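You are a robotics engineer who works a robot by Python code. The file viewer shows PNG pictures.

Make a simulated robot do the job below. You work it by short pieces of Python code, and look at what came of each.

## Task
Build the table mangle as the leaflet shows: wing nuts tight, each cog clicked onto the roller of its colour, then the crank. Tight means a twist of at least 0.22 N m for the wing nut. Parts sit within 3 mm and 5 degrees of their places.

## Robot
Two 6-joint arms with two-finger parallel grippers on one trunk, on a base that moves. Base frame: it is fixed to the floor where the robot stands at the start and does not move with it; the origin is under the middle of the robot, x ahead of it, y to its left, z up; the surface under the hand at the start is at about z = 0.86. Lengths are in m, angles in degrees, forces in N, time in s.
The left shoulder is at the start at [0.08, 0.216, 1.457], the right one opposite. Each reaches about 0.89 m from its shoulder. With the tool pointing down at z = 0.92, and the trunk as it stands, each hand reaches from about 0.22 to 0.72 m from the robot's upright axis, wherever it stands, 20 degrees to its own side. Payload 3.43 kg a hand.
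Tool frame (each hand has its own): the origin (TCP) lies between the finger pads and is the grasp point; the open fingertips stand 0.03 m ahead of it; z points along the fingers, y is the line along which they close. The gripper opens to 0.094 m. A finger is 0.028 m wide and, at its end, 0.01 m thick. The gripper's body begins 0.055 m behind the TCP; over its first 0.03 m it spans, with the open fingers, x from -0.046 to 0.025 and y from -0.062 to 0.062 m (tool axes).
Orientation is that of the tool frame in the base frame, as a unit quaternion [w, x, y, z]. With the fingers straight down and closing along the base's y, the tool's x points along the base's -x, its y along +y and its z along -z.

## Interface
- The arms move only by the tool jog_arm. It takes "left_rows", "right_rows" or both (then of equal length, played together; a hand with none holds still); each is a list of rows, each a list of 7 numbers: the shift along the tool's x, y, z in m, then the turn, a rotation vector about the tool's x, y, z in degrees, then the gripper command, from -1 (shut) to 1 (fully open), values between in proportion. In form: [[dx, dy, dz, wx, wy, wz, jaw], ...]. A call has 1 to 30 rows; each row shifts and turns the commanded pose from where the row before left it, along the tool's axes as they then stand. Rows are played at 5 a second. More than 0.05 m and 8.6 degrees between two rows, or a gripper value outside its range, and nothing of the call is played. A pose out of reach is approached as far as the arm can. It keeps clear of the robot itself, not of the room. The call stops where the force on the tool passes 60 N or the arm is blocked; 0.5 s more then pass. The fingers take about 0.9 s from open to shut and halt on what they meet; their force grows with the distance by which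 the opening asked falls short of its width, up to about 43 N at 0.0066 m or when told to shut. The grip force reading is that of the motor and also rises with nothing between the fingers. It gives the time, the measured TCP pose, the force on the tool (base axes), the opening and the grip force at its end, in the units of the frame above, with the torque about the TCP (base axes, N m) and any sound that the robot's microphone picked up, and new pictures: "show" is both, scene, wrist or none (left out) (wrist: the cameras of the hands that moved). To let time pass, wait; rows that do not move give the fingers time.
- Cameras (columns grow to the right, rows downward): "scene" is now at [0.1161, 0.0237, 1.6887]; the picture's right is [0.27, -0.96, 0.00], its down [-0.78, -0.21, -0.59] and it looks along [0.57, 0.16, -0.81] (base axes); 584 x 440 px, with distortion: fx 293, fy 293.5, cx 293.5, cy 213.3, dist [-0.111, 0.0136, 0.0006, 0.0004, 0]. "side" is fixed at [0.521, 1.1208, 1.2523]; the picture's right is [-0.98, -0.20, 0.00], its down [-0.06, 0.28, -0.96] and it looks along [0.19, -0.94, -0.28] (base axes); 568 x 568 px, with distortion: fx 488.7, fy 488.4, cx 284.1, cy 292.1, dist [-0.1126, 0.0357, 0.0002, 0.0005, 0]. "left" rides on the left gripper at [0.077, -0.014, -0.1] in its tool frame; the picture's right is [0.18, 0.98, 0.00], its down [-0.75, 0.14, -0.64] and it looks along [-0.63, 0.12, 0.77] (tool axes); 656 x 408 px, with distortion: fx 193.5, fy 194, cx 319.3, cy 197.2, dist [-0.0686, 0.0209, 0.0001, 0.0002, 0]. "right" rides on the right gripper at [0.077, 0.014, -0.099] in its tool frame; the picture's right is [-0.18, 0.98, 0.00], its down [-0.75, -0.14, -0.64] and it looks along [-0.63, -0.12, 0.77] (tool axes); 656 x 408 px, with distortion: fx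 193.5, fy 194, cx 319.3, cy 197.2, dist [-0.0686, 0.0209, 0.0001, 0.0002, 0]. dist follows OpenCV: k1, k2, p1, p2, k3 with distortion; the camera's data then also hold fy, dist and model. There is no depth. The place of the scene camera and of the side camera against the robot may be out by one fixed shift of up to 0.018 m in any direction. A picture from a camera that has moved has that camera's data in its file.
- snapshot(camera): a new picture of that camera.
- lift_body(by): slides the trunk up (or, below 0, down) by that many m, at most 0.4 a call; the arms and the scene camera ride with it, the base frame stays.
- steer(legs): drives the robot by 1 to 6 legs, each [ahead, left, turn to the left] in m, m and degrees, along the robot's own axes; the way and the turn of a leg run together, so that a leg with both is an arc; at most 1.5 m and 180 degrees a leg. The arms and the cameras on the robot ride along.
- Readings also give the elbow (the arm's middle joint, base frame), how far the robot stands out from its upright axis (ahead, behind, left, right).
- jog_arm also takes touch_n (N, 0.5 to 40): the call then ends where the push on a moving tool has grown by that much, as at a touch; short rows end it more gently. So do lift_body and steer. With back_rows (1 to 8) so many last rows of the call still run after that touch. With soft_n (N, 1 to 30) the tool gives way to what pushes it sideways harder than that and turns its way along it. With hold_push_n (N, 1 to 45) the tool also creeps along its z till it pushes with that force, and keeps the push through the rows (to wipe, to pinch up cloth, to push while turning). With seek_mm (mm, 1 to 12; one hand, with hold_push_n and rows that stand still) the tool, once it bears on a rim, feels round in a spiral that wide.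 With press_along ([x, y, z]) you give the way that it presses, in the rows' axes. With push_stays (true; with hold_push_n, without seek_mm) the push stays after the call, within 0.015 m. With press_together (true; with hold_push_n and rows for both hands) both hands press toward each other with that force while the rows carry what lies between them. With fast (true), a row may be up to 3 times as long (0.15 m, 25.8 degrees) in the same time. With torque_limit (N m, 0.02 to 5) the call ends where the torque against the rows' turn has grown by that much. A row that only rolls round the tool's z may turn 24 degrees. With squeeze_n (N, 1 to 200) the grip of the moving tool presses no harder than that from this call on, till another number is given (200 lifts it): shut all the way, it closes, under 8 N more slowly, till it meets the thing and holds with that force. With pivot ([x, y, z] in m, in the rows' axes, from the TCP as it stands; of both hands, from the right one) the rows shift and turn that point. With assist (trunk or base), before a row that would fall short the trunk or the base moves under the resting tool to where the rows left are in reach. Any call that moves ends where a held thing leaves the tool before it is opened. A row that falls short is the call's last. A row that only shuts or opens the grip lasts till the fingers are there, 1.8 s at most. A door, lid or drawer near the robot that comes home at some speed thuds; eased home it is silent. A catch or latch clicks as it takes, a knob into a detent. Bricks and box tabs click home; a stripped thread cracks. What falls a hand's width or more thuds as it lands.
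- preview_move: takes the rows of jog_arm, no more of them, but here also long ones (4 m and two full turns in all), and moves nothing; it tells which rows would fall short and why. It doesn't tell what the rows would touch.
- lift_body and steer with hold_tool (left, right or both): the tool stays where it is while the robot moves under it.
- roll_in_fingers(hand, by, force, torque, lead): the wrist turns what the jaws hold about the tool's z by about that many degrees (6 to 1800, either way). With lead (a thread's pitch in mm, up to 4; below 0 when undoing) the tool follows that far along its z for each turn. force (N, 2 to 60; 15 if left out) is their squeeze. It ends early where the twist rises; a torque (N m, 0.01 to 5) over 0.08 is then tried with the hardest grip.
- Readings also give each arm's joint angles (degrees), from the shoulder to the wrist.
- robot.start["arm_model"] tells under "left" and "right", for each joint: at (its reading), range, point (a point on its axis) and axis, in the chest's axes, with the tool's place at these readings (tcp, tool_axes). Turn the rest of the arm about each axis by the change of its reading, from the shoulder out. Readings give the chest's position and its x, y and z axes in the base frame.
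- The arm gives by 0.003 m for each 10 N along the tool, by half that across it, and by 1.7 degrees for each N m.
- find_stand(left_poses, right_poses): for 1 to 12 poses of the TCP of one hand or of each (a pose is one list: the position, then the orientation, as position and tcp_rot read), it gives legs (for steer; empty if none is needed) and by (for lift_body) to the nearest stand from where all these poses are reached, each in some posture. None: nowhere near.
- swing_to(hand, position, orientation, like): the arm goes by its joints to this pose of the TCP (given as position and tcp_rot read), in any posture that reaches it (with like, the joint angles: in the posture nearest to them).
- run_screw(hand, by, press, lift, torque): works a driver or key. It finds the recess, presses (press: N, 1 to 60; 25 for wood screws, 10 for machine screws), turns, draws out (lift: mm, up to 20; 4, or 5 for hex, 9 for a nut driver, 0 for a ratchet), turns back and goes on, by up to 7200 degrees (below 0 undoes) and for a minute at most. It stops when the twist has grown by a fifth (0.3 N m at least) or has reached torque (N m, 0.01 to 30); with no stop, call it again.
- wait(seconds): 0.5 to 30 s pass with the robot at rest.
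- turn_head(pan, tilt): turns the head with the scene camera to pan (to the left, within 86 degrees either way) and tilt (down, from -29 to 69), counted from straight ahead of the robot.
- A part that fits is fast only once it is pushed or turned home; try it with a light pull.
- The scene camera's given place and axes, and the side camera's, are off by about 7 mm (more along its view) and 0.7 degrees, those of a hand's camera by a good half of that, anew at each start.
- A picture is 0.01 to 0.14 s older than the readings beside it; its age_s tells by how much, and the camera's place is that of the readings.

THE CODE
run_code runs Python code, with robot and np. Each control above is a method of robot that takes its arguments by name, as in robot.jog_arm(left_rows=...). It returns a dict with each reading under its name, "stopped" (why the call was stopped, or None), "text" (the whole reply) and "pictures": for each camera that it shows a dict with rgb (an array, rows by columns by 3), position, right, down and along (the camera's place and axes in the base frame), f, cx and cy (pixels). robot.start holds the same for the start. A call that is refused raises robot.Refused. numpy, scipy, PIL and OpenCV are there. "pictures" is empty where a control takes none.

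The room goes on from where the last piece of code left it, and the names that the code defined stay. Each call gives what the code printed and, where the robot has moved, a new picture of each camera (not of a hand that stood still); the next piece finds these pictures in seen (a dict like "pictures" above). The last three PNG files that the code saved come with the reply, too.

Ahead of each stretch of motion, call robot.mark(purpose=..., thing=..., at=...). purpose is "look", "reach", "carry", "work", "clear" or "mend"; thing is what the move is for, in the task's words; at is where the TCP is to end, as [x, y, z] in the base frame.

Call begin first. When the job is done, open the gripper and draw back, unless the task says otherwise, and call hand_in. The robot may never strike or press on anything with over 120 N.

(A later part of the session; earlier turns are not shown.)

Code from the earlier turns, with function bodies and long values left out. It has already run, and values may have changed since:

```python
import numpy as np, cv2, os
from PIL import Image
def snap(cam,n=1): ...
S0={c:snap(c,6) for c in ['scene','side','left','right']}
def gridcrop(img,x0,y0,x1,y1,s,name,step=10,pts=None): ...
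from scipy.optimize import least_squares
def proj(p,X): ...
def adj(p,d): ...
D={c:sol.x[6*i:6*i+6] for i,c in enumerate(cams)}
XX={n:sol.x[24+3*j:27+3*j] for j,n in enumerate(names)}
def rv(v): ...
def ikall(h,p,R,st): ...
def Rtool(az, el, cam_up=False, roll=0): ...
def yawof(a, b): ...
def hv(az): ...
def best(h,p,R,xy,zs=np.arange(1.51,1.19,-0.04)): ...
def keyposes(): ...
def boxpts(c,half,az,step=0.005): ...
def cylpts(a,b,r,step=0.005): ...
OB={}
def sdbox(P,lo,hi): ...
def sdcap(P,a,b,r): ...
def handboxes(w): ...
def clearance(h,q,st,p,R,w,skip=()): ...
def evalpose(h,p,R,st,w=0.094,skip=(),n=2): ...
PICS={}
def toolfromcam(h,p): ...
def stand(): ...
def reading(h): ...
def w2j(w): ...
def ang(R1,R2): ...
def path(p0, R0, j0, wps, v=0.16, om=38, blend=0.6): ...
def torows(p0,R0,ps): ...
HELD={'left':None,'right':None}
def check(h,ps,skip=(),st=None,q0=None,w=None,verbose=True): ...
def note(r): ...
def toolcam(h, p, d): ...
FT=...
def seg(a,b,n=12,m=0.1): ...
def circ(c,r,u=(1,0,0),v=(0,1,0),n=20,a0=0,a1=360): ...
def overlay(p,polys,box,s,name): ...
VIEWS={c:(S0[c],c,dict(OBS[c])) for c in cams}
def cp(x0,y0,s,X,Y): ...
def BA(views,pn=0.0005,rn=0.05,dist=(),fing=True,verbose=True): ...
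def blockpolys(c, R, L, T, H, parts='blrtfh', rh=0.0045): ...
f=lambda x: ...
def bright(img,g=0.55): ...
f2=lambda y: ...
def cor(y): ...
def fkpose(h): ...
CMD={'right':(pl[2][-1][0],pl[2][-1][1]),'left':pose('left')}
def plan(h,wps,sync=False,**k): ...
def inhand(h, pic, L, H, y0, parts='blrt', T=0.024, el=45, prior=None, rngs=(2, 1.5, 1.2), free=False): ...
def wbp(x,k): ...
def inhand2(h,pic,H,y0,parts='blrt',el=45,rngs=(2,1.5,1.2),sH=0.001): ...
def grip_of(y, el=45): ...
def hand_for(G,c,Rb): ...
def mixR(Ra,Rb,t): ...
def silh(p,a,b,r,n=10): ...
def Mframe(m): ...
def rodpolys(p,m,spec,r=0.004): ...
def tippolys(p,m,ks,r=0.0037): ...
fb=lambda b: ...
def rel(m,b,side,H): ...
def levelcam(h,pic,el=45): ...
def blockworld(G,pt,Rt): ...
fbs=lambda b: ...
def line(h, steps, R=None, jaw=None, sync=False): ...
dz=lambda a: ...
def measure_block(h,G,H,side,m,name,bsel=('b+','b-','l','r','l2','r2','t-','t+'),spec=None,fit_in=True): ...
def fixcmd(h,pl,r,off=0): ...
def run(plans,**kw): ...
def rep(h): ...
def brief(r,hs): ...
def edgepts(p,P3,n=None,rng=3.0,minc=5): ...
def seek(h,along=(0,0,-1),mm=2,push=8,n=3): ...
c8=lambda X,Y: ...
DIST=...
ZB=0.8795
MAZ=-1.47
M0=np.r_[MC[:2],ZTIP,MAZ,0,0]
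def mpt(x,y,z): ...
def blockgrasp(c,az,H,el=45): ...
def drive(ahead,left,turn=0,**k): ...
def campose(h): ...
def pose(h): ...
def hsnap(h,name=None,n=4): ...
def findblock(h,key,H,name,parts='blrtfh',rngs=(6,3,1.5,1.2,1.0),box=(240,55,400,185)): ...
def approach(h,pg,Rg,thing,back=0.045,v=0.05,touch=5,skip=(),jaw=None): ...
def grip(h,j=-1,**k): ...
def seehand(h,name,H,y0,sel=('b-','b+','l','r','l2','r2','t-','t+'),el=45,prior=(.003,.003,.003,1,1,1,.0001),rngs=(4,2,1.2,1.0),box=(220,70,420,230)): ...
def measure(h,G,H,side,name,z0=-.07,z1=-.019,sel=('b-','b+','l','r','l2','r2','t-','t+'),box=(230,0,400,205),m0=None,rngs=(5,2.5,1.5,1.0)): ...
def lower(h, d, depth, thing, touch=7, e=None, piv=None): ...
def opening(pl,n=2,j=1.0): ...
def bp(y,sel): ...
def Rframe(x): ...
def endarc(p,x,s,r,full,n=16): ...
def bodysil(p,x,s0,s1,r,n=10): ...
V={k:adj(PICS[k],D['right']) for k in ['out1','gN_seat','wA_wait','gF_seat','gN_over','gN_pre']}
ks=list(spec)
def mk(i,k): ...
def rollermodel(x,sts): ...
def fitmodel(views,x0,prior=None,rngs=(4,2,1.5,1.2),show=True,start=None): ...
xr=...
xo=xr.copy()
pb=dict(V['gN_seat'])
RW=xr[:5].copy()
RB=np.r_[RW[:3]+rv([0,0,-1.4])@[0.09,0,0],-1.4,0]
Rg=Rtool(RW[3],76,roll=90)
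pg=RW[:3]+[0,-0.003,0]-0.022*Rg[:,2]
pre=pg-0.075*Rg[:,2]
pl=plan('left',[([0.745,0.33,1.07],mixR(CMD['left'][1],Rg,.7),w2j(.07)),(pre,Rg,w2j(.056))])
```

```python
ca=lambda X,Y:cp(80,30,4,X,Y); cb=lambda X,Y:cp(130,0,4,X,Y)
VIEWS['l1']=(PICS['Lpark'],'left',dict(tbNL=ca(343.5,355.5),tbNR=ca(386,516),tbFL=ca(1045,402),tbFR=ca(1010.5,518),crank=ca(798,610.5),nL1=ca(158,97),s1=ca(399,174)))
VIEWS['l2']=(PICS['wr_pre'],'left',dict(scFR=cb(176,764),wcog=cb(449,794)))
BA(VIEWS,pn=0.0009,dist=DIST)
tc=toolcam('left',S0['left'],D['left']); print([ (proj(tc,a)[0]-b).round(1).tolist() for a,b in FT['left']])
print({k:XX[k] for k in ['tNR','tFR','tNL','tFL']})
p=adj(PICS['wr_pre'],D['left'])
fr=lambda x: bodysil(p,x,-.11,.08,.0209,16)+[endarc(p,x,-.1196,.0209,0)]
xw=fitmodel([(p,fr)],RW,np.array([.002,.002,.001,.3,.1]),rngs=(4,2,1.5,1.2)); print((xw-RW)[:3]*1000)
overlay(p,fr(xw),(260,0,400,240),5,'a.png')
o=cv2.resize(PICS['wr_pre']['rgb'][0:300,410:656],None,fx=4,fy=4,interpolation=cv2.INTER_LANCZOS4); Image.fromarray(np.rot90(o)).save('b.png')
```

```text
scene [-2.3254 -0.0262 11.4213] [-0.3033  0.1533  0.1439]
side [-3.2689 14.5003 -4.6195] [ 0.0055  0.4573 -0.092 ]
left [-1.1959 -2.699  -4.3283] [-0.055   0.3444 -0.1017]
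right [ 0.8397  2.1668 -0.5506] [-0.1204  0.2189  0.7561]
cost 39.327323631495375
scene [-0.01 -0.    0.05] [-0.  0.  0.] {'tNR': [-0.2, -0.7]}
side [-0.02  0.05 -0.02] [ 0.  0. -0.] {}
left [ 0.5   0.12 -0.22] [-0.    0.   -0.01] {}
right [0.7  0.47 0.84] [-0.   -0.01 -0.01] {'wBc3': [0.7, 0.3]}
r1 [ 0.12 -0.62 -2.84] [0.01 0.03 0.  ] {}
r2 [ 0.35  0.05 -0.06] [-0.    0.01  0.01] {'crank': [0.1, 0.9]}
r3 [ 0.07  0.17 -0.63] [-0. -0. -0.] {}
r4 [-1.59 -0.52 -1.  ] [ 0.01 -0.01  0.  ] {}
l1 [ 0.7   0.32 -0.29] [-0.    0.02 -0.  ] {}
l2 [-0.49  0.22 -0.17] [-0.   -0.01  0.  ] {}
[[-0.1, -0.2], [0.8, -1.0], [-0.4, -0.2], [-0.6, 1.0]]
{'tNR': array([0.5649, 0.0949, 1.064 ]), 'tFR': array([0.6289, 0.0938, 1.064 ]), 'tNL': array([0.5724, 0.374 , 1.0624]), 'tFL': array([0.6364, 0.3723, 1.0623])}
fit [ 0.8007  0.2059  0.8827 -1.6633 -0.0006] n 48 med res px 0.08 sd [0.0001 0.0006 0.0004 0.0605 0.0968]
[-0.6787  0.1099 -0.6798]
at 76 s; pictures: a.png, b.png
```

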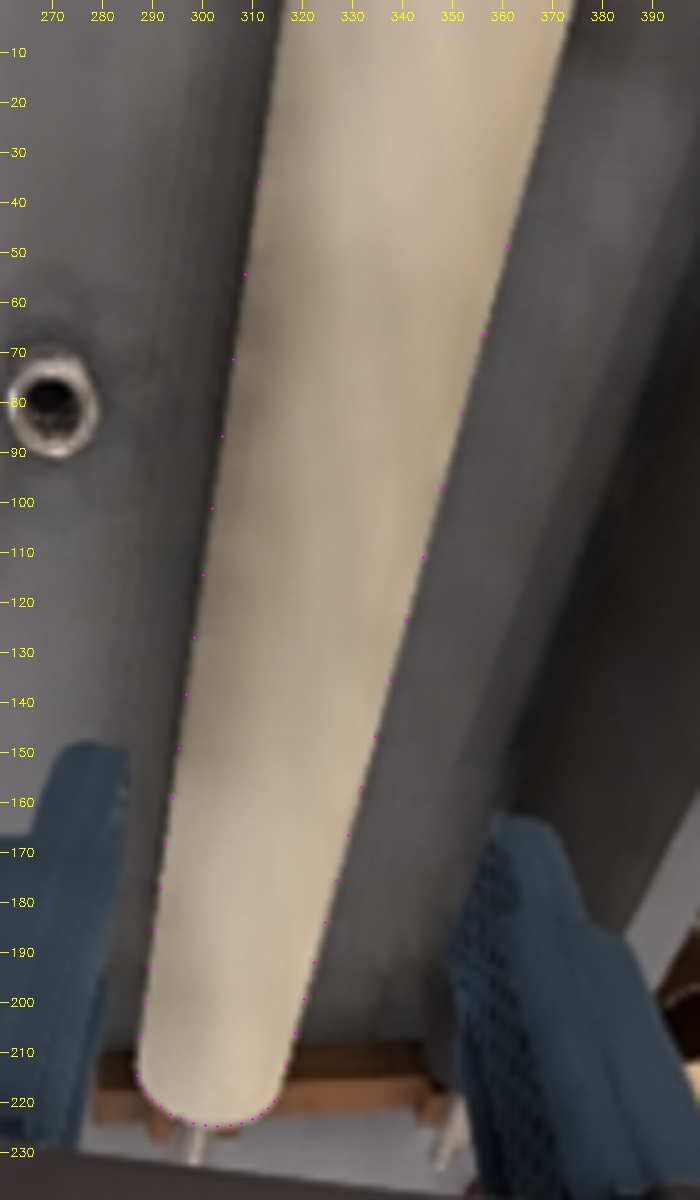

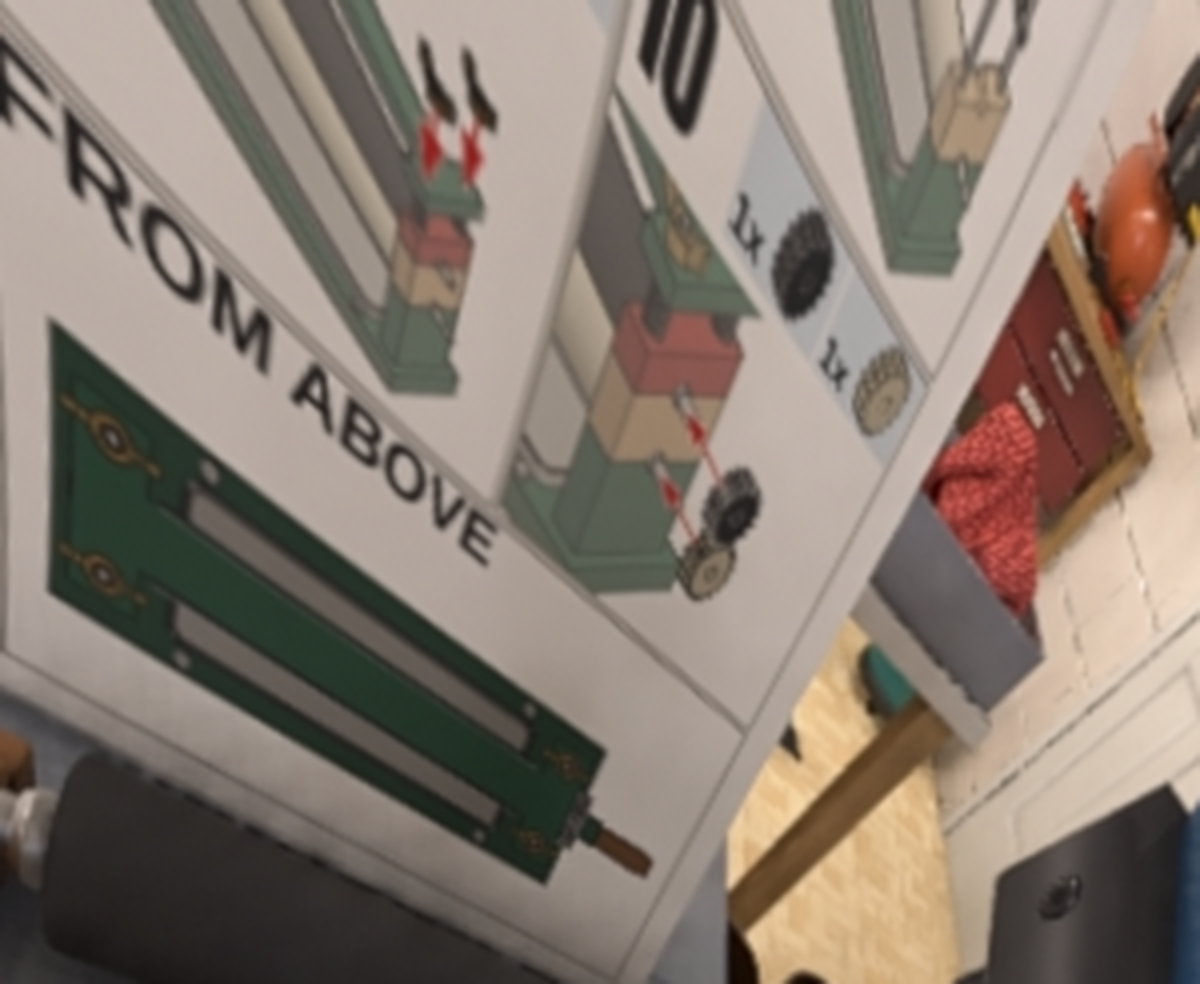

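```python
xw[3]=-1.55; Rg=Rtool(xw[3],76,roll=90); pg=xw[:3]+[0,-0.003,0]-0.022*Rg[:,2]
r=approach('left',pg,Rg,'white roller',back=0.05,v=0.07,skip=('wroll',))
if not r['stopped']: r=grip('left')
p=hsnap('left','wr_held'); pt,Rt=pose('left')
fr2=lambda x: bodysil(p,x,.02,.08,.0209,16)
xh=fitmodel([(p,fr2)],xw,np.array([.002,.0001,.002,.3,.1]),rngs=(4,2,1.5,1.2)); print((xh-xw)[:3]*1000)
overlay(p,fr2(xh),(240,0,420,240),5,'a.png')
```

```text
left rows 8 ikerr 0.0000 margin 26 maxdq 3 q [-12, 26, 0, 63, -2, -75, -80] [(5, 'f-', 'table', 7), (26, 'f-b', 'S4', 7), (30, 'f+', 'broll', 7), (72, 'f-', 'wcog', 4), (86, 'elb', 'rodNL', 1)]
left p [0.7972, 0.2032, 0.9031] F [-0.8, 0.7, -1.4] T [0.01, 0.04, -0.01] w 0.056 gf 0.1 q [-11.6, 26.0, 0.0, 62.7, -2.4, -74.9, -79.7]
t 79.5 stopped None chest [0.169, 0.0901, 1.4572] {}
   left cam [0.7964 0.2036 0.9038] err mm [ 1.   0.6 -0.2] rot [-0.08  0.04 -0.04]
left p [0.7964, 0.2018, 0.9026] F [-0.3, 0.9, 0.5] T [0.02, 0.0, -0.03] w 0.0413 gf 43.1 q [-11.7, 26.0, 0.0, 62.6, -2.4, -75.0, -79.7]
t 80.8 stopped None chest [0.1687, 0.0901, 1.4572] {'left_mean force': [-0.75, 0.07, 0.47], 'right_mean force': [0.19, -0.01, -0.39]}
fit [ 0.8014  0.2059  0.8817 -1.6277  0.0044] n 32 med res px 0.07 sd [0.0001 0.0001 0.0002 0.1057 0.0976]
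[ 0.7581 -0.     -1.0361]
at 81 s; pictures: scene, left, side, a.png
```

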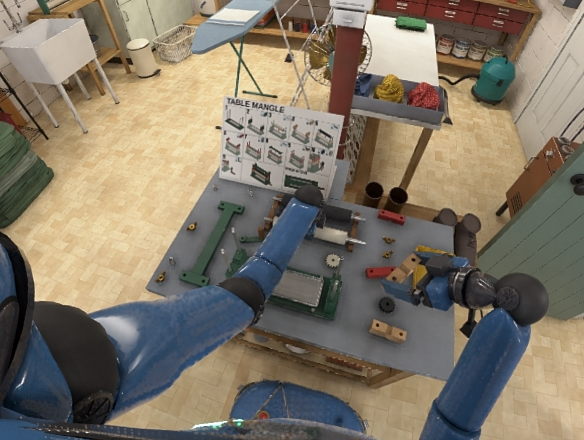

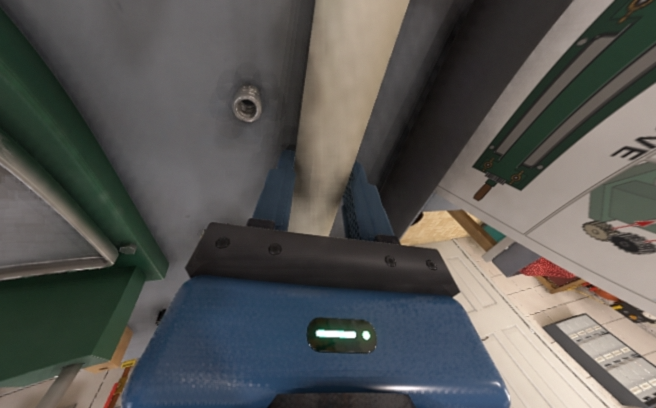

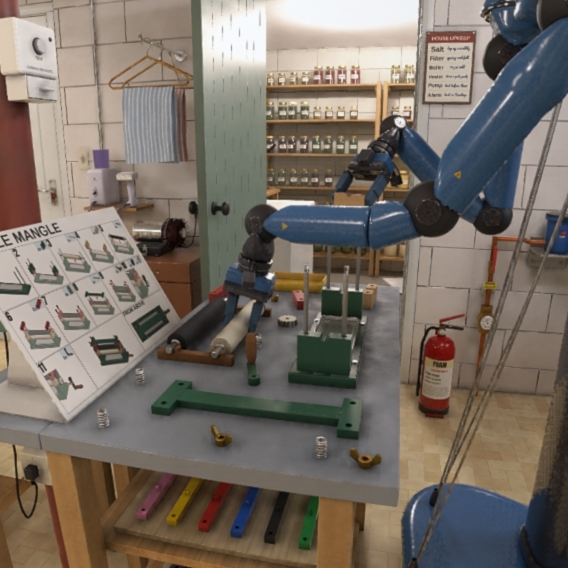

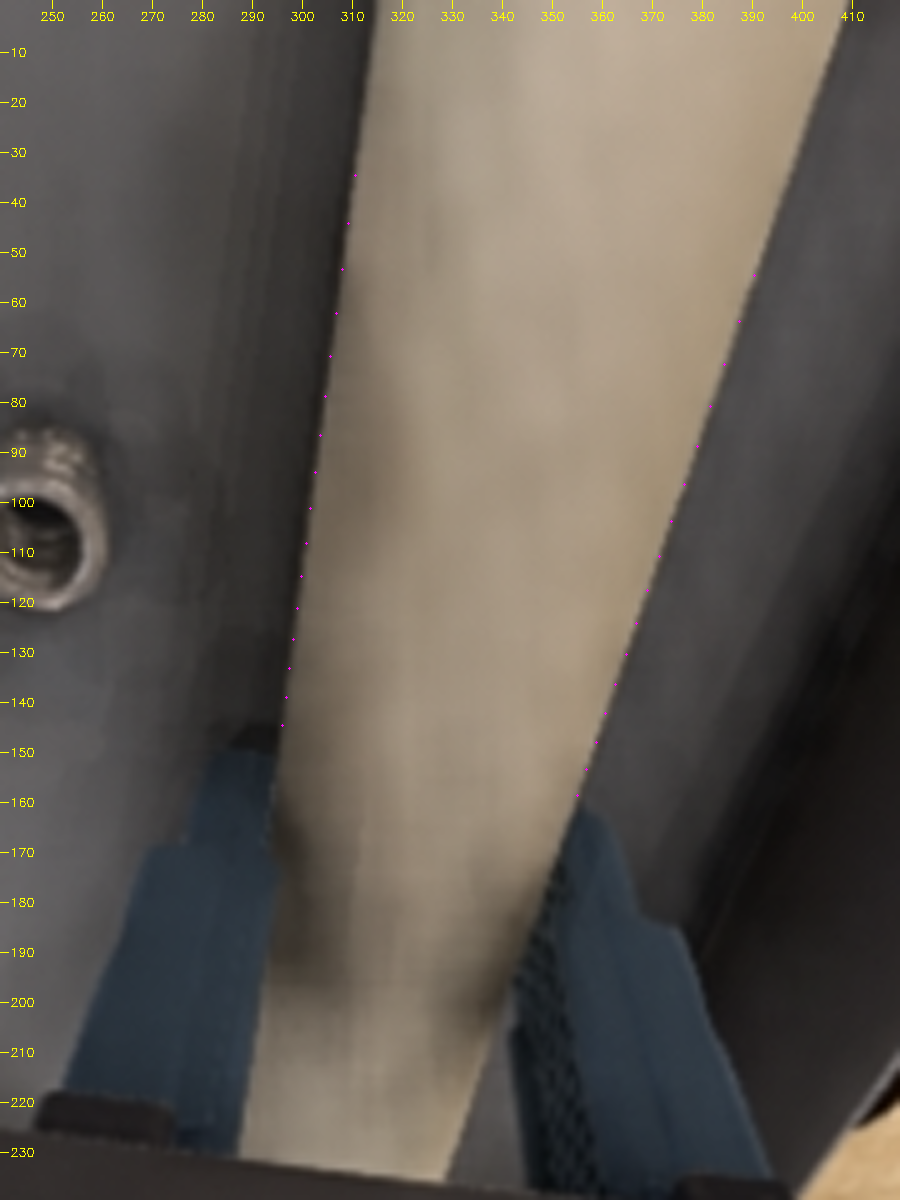

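```python
GR=(Rt.T@(xh[:3]-pt),Rt.T@rv([0,0,xh[3]])); print(GR[0])
def rollerpts(tip): return np.r_[cylpts([0,.12,0],[0,-.12,0],.021),cylpts([0,.157,0],[0,tip,0],.006)]
HELD['left']=rollerpts(-.182)@GR[1].T+GR[0]; OB.pop('wroll')
def rollerat(c,el,el0=76,yaw=None): return hand_for(GR,c,rv([0,0,MAZ if yaw is None else yaw])@rv([0,-(el0-el),0]))
ZS1=ZB+0.0646
p0,R0=CMD['left']
a1=rollerat(mpt(0.105,-0.005,1.088),67); a2=rollerat(mpt(0.03,0,1.098),62); a3=rollerat(mpt(0,0,1.085),62); a4=rollerat(mpt(0,0,ZS1+0.016),62)
pl=plan('left',[(p0+[0,0,0.04],R0,None,0.08),a1,a2,a3+(None,0.1),a4+(None,0.1)],v=0.17); check('left',pl[2],w=.042)
print(robot.preview_move(left_rows=torows(*pl))['text'])
```

```text
[0.0033 0.0004 0.0225]
left rows 22 ikerr 0.0000 margin 5 maxdq 9 q [-16, -15, 0, 123, -7, -81, -76] [(2, 'held', 'rack', 0), (8, 'held', 'G_L', 21), (8, 'held', 'G_R', 21), (9, 'f-', 'table', 0), (18, 'held', 'rodFL', 12)]
every row is in reach
at 81 s; pictures: scene, side
```

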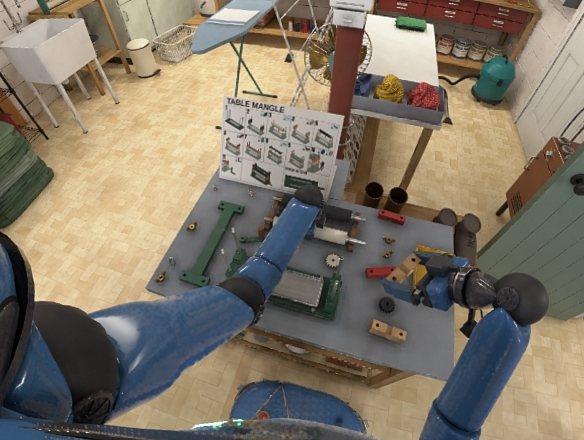

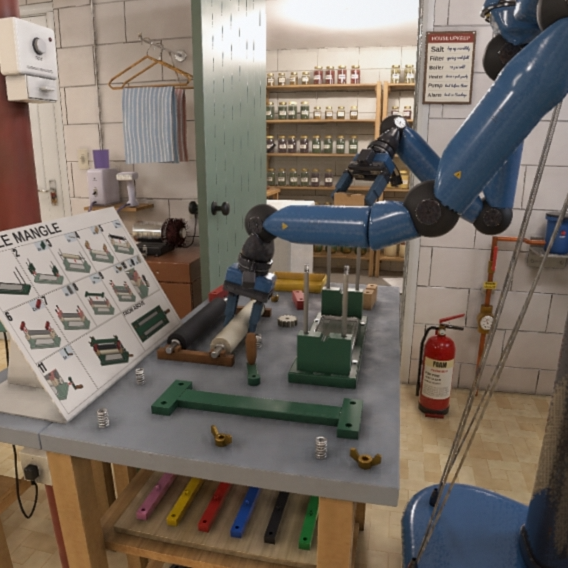

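```python
robot.mark(purpose='carry',thing='white roller',at=a4[0].tolist())
r=run({'left':pl})
pL=hsnap('left','wr_over'); pR=hsnap('right','wr_overR'); PICS['sc6']=snap('scene',4); PICS['sd6']=snap('side',4)
pt,Rt=pose('left'); cr=pt+Rt@GR[0]; ax=(Rt@GR[1])[:,1]; xe=np.r_[cr,np.degrees(np.arctan2(-ax[0],ax[1])),np.degrees(np.arcsin(ax[2]))]; print(xe,mpt(0,0,0))
xh=fitmodel([(pL,fr2 if False else (lambda x: bodysil(pL,x,.02,.08,.0209,16)))],xe,np.array([.002,.0001,.002,.5,1]),rngs=(4,2,1.5,1.2))
gridcrop(bright(PICS['wr_overR']['rgb'],.75),300,0,440,125,9,'a.png')
gridcrop(PICS['sc6']['rgb'],215,235,360,330,9,'b.png')
gridcrop(PICS['sd6']['rgb'],285,280,375,380,10,'c.png')
```

```text
left p [0.5898, 0.2327, 0.979] F [0.4, -0.5, -5.5] T [-0.03, 0.05, 0.01] w 0.0413 gf 42.9 q [-16.3, -14.8, 0.0, 122.9, -6.8, -81.2, -76.3]
t 85.6 stopped None chest [0.1694, 0.0903, 1.4572] {}
   left cam [0.5902 0.2328 0.9789] err mm [ 0.4  1.4 -0.9] rot [ 0.2   0.13 -0.42]
[ 0.6011  0.2357  0.9592 -1.8933  0.1974] [0.6007 0.2343 0.    ]
fit [ 0.6014  0.2357  0.9588 -1.7321  0.3175] n 29 med res px 0.13 sd [0.0003 0.0001 0.0004 0.2845 0.3833]
at 86 s; pictures: scene, left, side, a.png, b.png, c.png
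```

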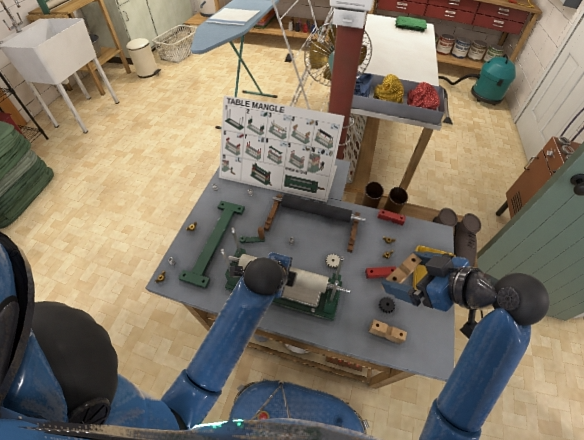

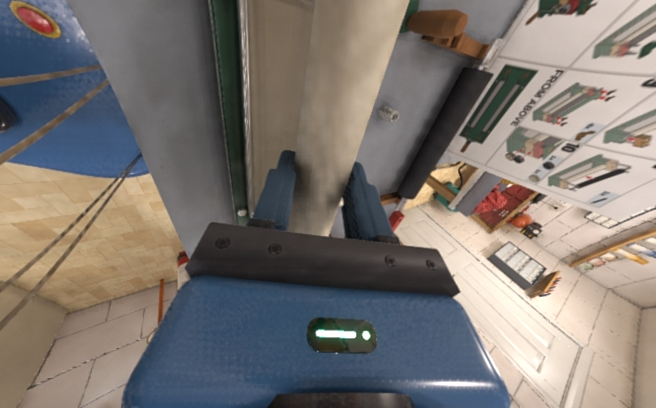

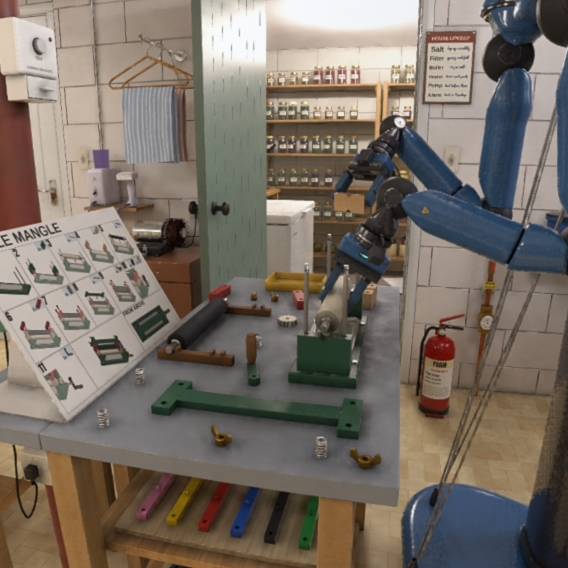

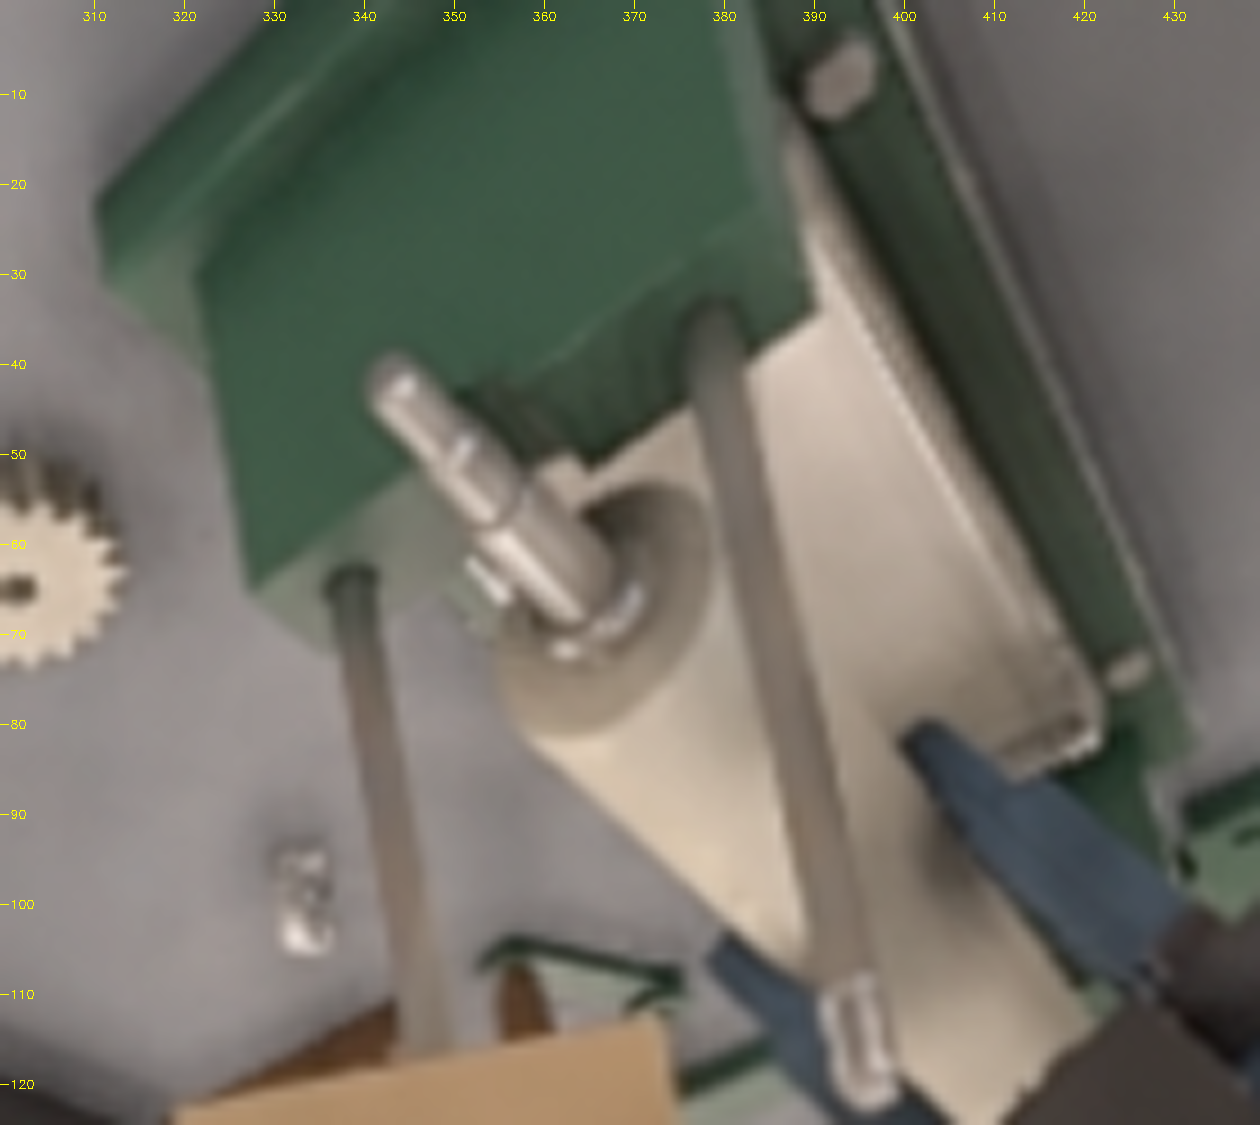

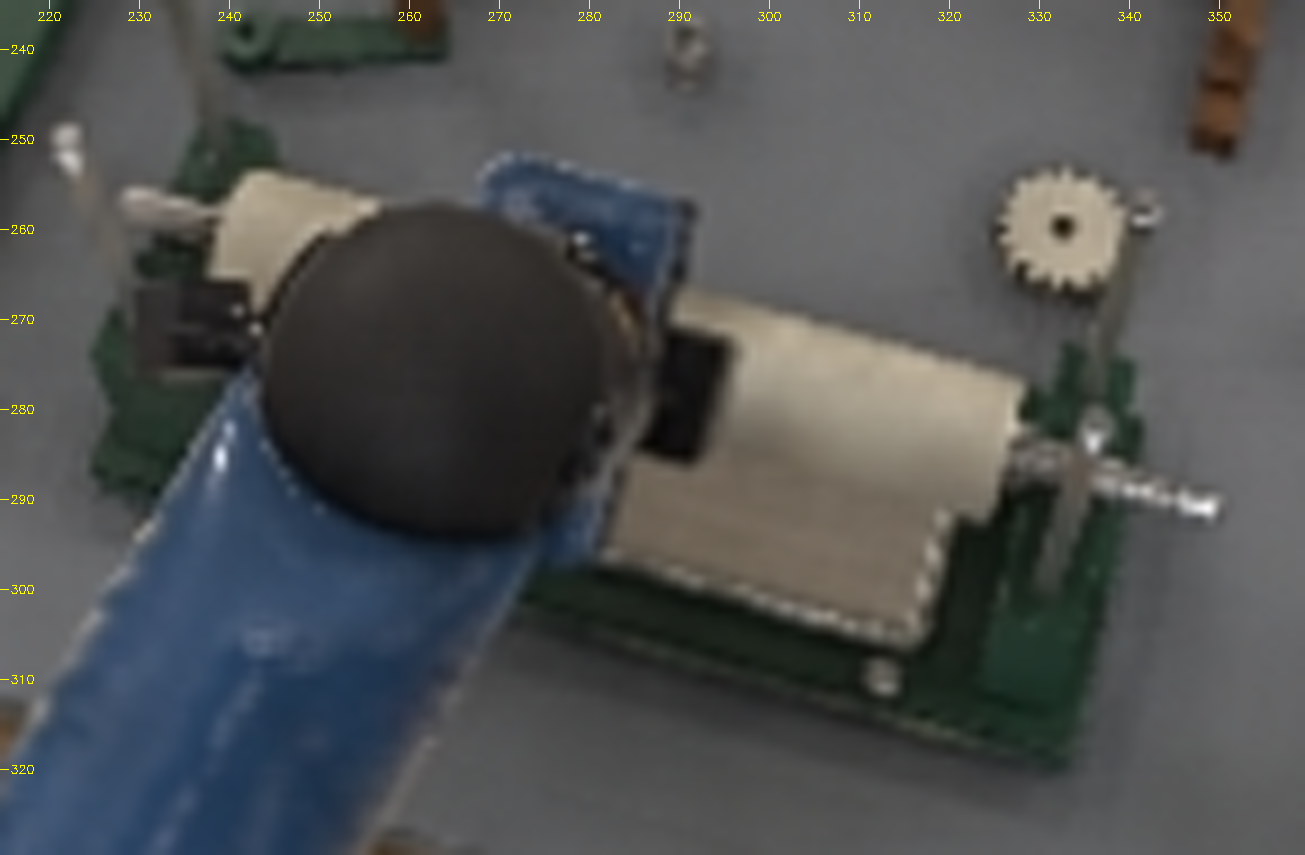

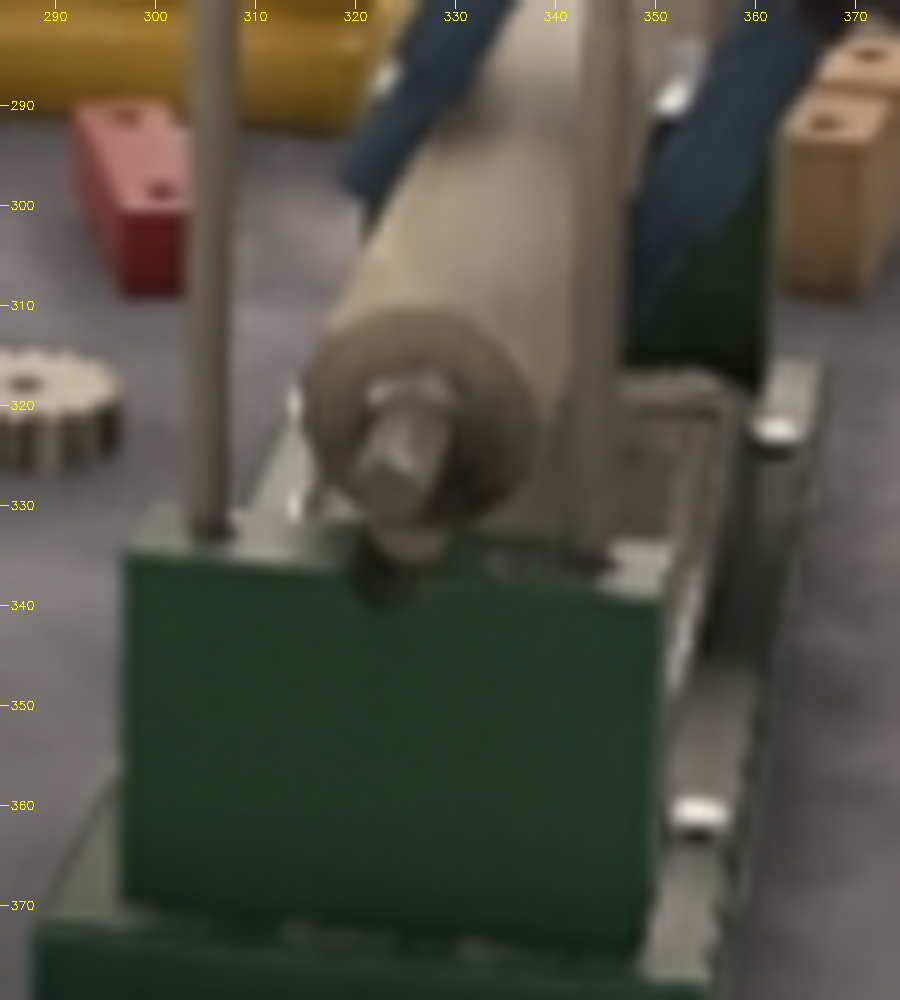

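```python
def mseg(a,b_,n=10): return seg(mpt(*a),mpt(*b_),n)
def jointfit(vs,x0,prior,rngs=(3,2,1.5,1.2),pp=0.0012,pr=0.1):
    # vs: list of (pic, f(p,x)); each view gets its own small pose error, applied to the model about the mangle's middle
    n=len(x0); o=mpt(0,0,0.95)
    def mk(i,p,f): return lambda x:[(P-o)@rv(x[n+6*i+3:n+6*i+6]).T+o+x[n+6*i:n+6*i+3] for P in f(p,x[:n])]
    views=[(p,mk(i,p,f)) for i,(p,f) in enumerate(vs)]
    x=fitmodel(views,np.r_[x0,np.zeros(6*len(vs))],np.r_[prior,np.tile([pp]*3+[pr]*3,len(vs))],rngs=rngs,show=True)
    return x,views
pS=adj(PICS['sc6'],D['scene']); pD=adj(PICS['sd6'],D['side'])
vs=[(pR,lambda p,x:rodpolys(p,M0,{'NR':(-.11,-.02),'FR':(-.11,-.03)})+[mseg((.045,-.152,ZB+.01),(.045,-.152,ZS1)),mseg((-.045,-.128,ZS1),(-.01,-.128,ZS1),6),mseg((-.045,-.128,ZB+.02),(-.045,-.128,ZS1)),endarc(p,x,-.1196,.0209,1,20),bodysil(p,x,-.119,-.04,.0209)[0],bodysil(p,x,-.119,-.04,.0209)[1]]),
    (pS,lambda p,x:rodpolys(p,M0,{'NR':(-.11,-.06),'FR':(-.11,-.03),'FL':(-.1,-.02),'NL':(-.09,-.02)})+[endarc(p,x,-.1196,.0209,0,10),endarc(p,x,.1196,.0209,0,10)]+bodysil(p,x,-.119,-.05,.0209)),
    (pD,lambda p,x:rodpolys(p,M0,{'NL':(-.06,-.02),'FL':(-.11,-.02)})+[mseg((.045,.152,ZB+.005),(.045,.152,ZS1)),mseg((.045,.152,ZS1),(.01,.152,ZS1),6),mseg((-.045,.152,ZS1),(-.01,.152,ZS1),6),endarc(p,x,.1196,.0209,1,20)])]
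xj,views=jointfit(vs,xh,np.array([.002,.003,.002,.4,.4]))
print('roller in mangle frame mm',(rv([0,0,-MAZ])@(xj[:3]-mpt(0,0,ZS1))*1000).round(1),xj[3]-MAZ,xj[4]); print(xj[5:].reshape(-1,6))
overlay(pR,views[0][1](xj),(300,0,440,125),8,'a.png'); overlay(pS,views[1][1](xj),(215,225,360,330),9,'b.png')
```

```text
fit [ 0.6002  0.2335  0.9594 -1.7456 -0.1797  0.0001  0.0001 -0.0014  0.0398 -0.0227] n 340 med res px 0.19 sd [0.0001 0.0003 0.0002 0.0752 0.1144 0.0003 0.0003 0.0004 0.0914 0.0654]
roller in mangle frame mm [-0.5 -0.8 15.3] -0.2756282736222937 -0.17973069639232792
[[ 0.0001  0.0001 -0.0014  0.0398 -0.0227  0.0394]
 [ 0.0003 -0.0008 -0.0004  0.0041  0.0107  0.0967]
 [-0.0005 -0.0023 -0.0015 -0.0629  0.2221  0.003 ]]
at 86 s; pictures: a.png, b.png
```

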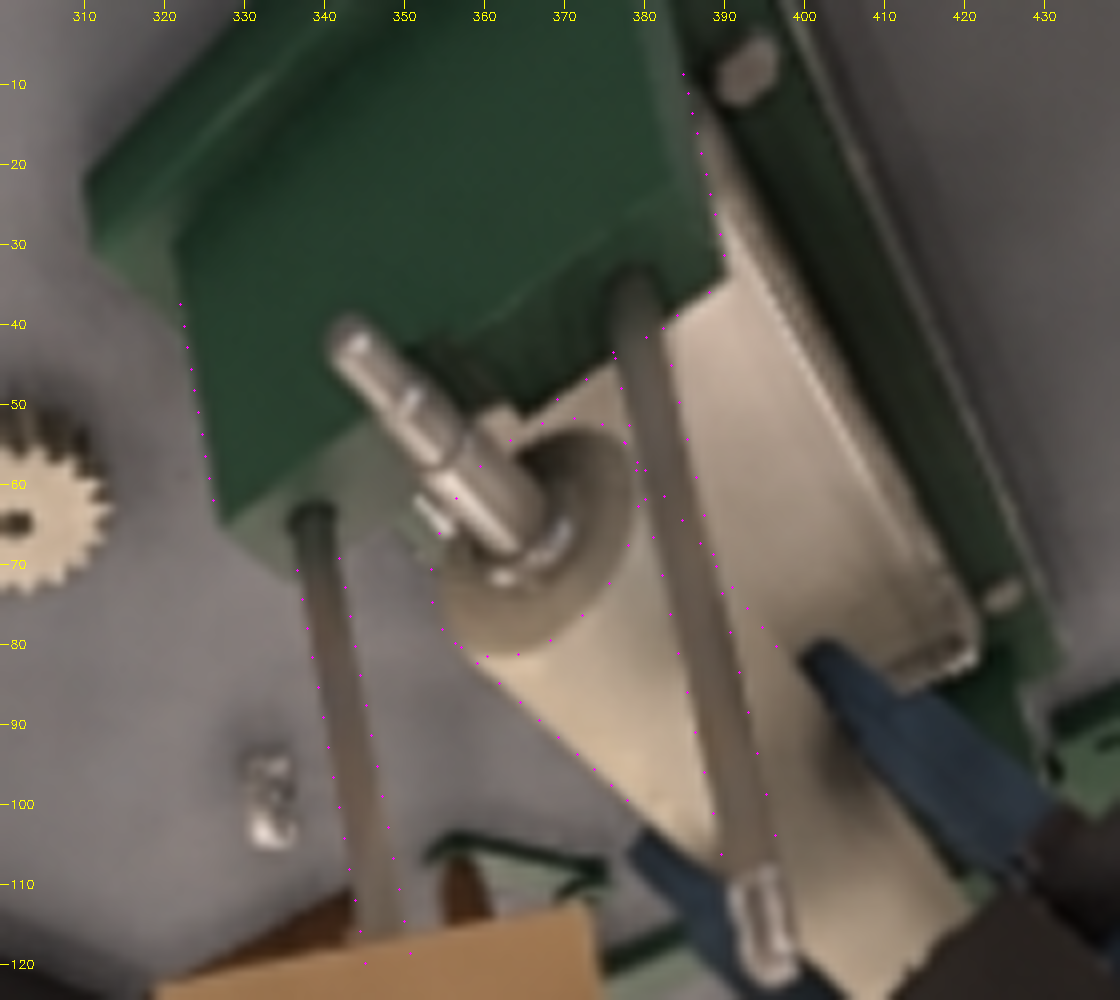

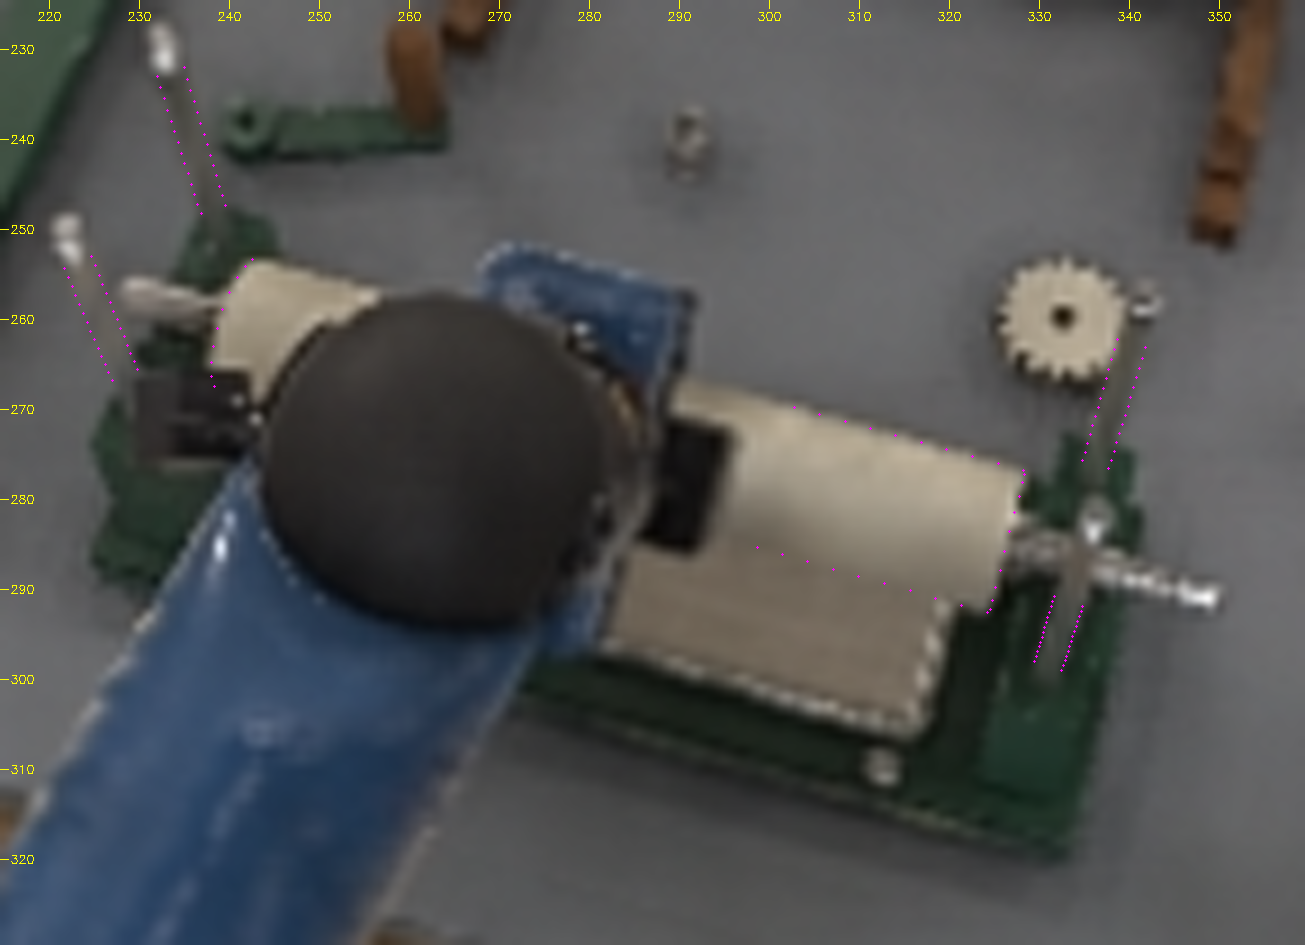

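```python
p0,R0=CMD['left']; Rc=rv([0.0,0,0.27]); v=np.array([.0005,.0008,-.006])
pl=line('left',[v*.35,v*.4,v*.25]+[dz(-.002)]*10,R=Rc@R0)
robot.mark(purpose='carry',thing='white roller',at=(p0+dz(-.0155)).tolist()); z0=pose('left')[0][2]
r=run({'left':pl},touch_n=7); print('went down',z0-pose('left')[0][2])
def rollercheck(zs,rad=.0209,name='x'):
    global pR,pS,pD
    pR=hsnap('right',name+'R'); pS=adj(snap('scene',4),D['scene']); pD=adj(snap('side',4),D['side'])
    vs2=[(p,f) for p,(_,f) in zip((pR,pS,pD),vs)]
    xj,views=jointfit(vs2,np.r_[mpt(0,0,zs),MAZ,0],np.array([.002,.003,.003,.4,.6]),rngs=(4,3,2,1.5,1.2))
    print('roller in mangle frame mm',(rv([0,0,-MAZ])@(xj[:3]-mpt(0,0,zs))*1000).round(1),xj[3]-MAZ,xj[4])
    overlay(pR,views[0][1](xj),(300,0,440,125),8,'a.png'); overlay(pD,views[2][1](xj),(285,280,375,380),10,'b.png'); return xj
xj=rollercheck(ZS1,name='wr_seat')
```

```text
left p [0.5922, 0.2325, 0.9619] F [-0.3, -0.4, -4.9] T [0.03, 0.1, 0.02] w 0.0413 gf 42.9 q [-16.2, -15.2, 0.0, 120.3, -7.0, -78.1, -75.5]
t 88.3 stopped stopped in row 11 (left hand): the force on the tool changed by as much as was asked; the commanded pose now lies on the row's line, as far along as the tool got chest [0.1691, 0.0902, 1.4572] {}
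   left cam [0.5915 0.2328 0.9629] err mm [1.2 0.6 0. ] rot [ 0.06 -0.07 -0.19]
went down 0.01602698627266297
fit [ 0.6014  0.234   0.9432 -1.1875 -0.3102  0.     -0.0001 -0.001   0.0136 -0.0793] n 343 med res px 0.16 sd [0.0001 0.0003 0.0002 0.0749 0.1176 0.0003 0.0003 0.0004 0.091  0.066 ]
roller in mangle frame mm [ 0.6 -0.4 -0.9] 0.2825482677020028 -0.31016064777078184
at 88 s; pictures: scene, left, side, a.png, b.png
```

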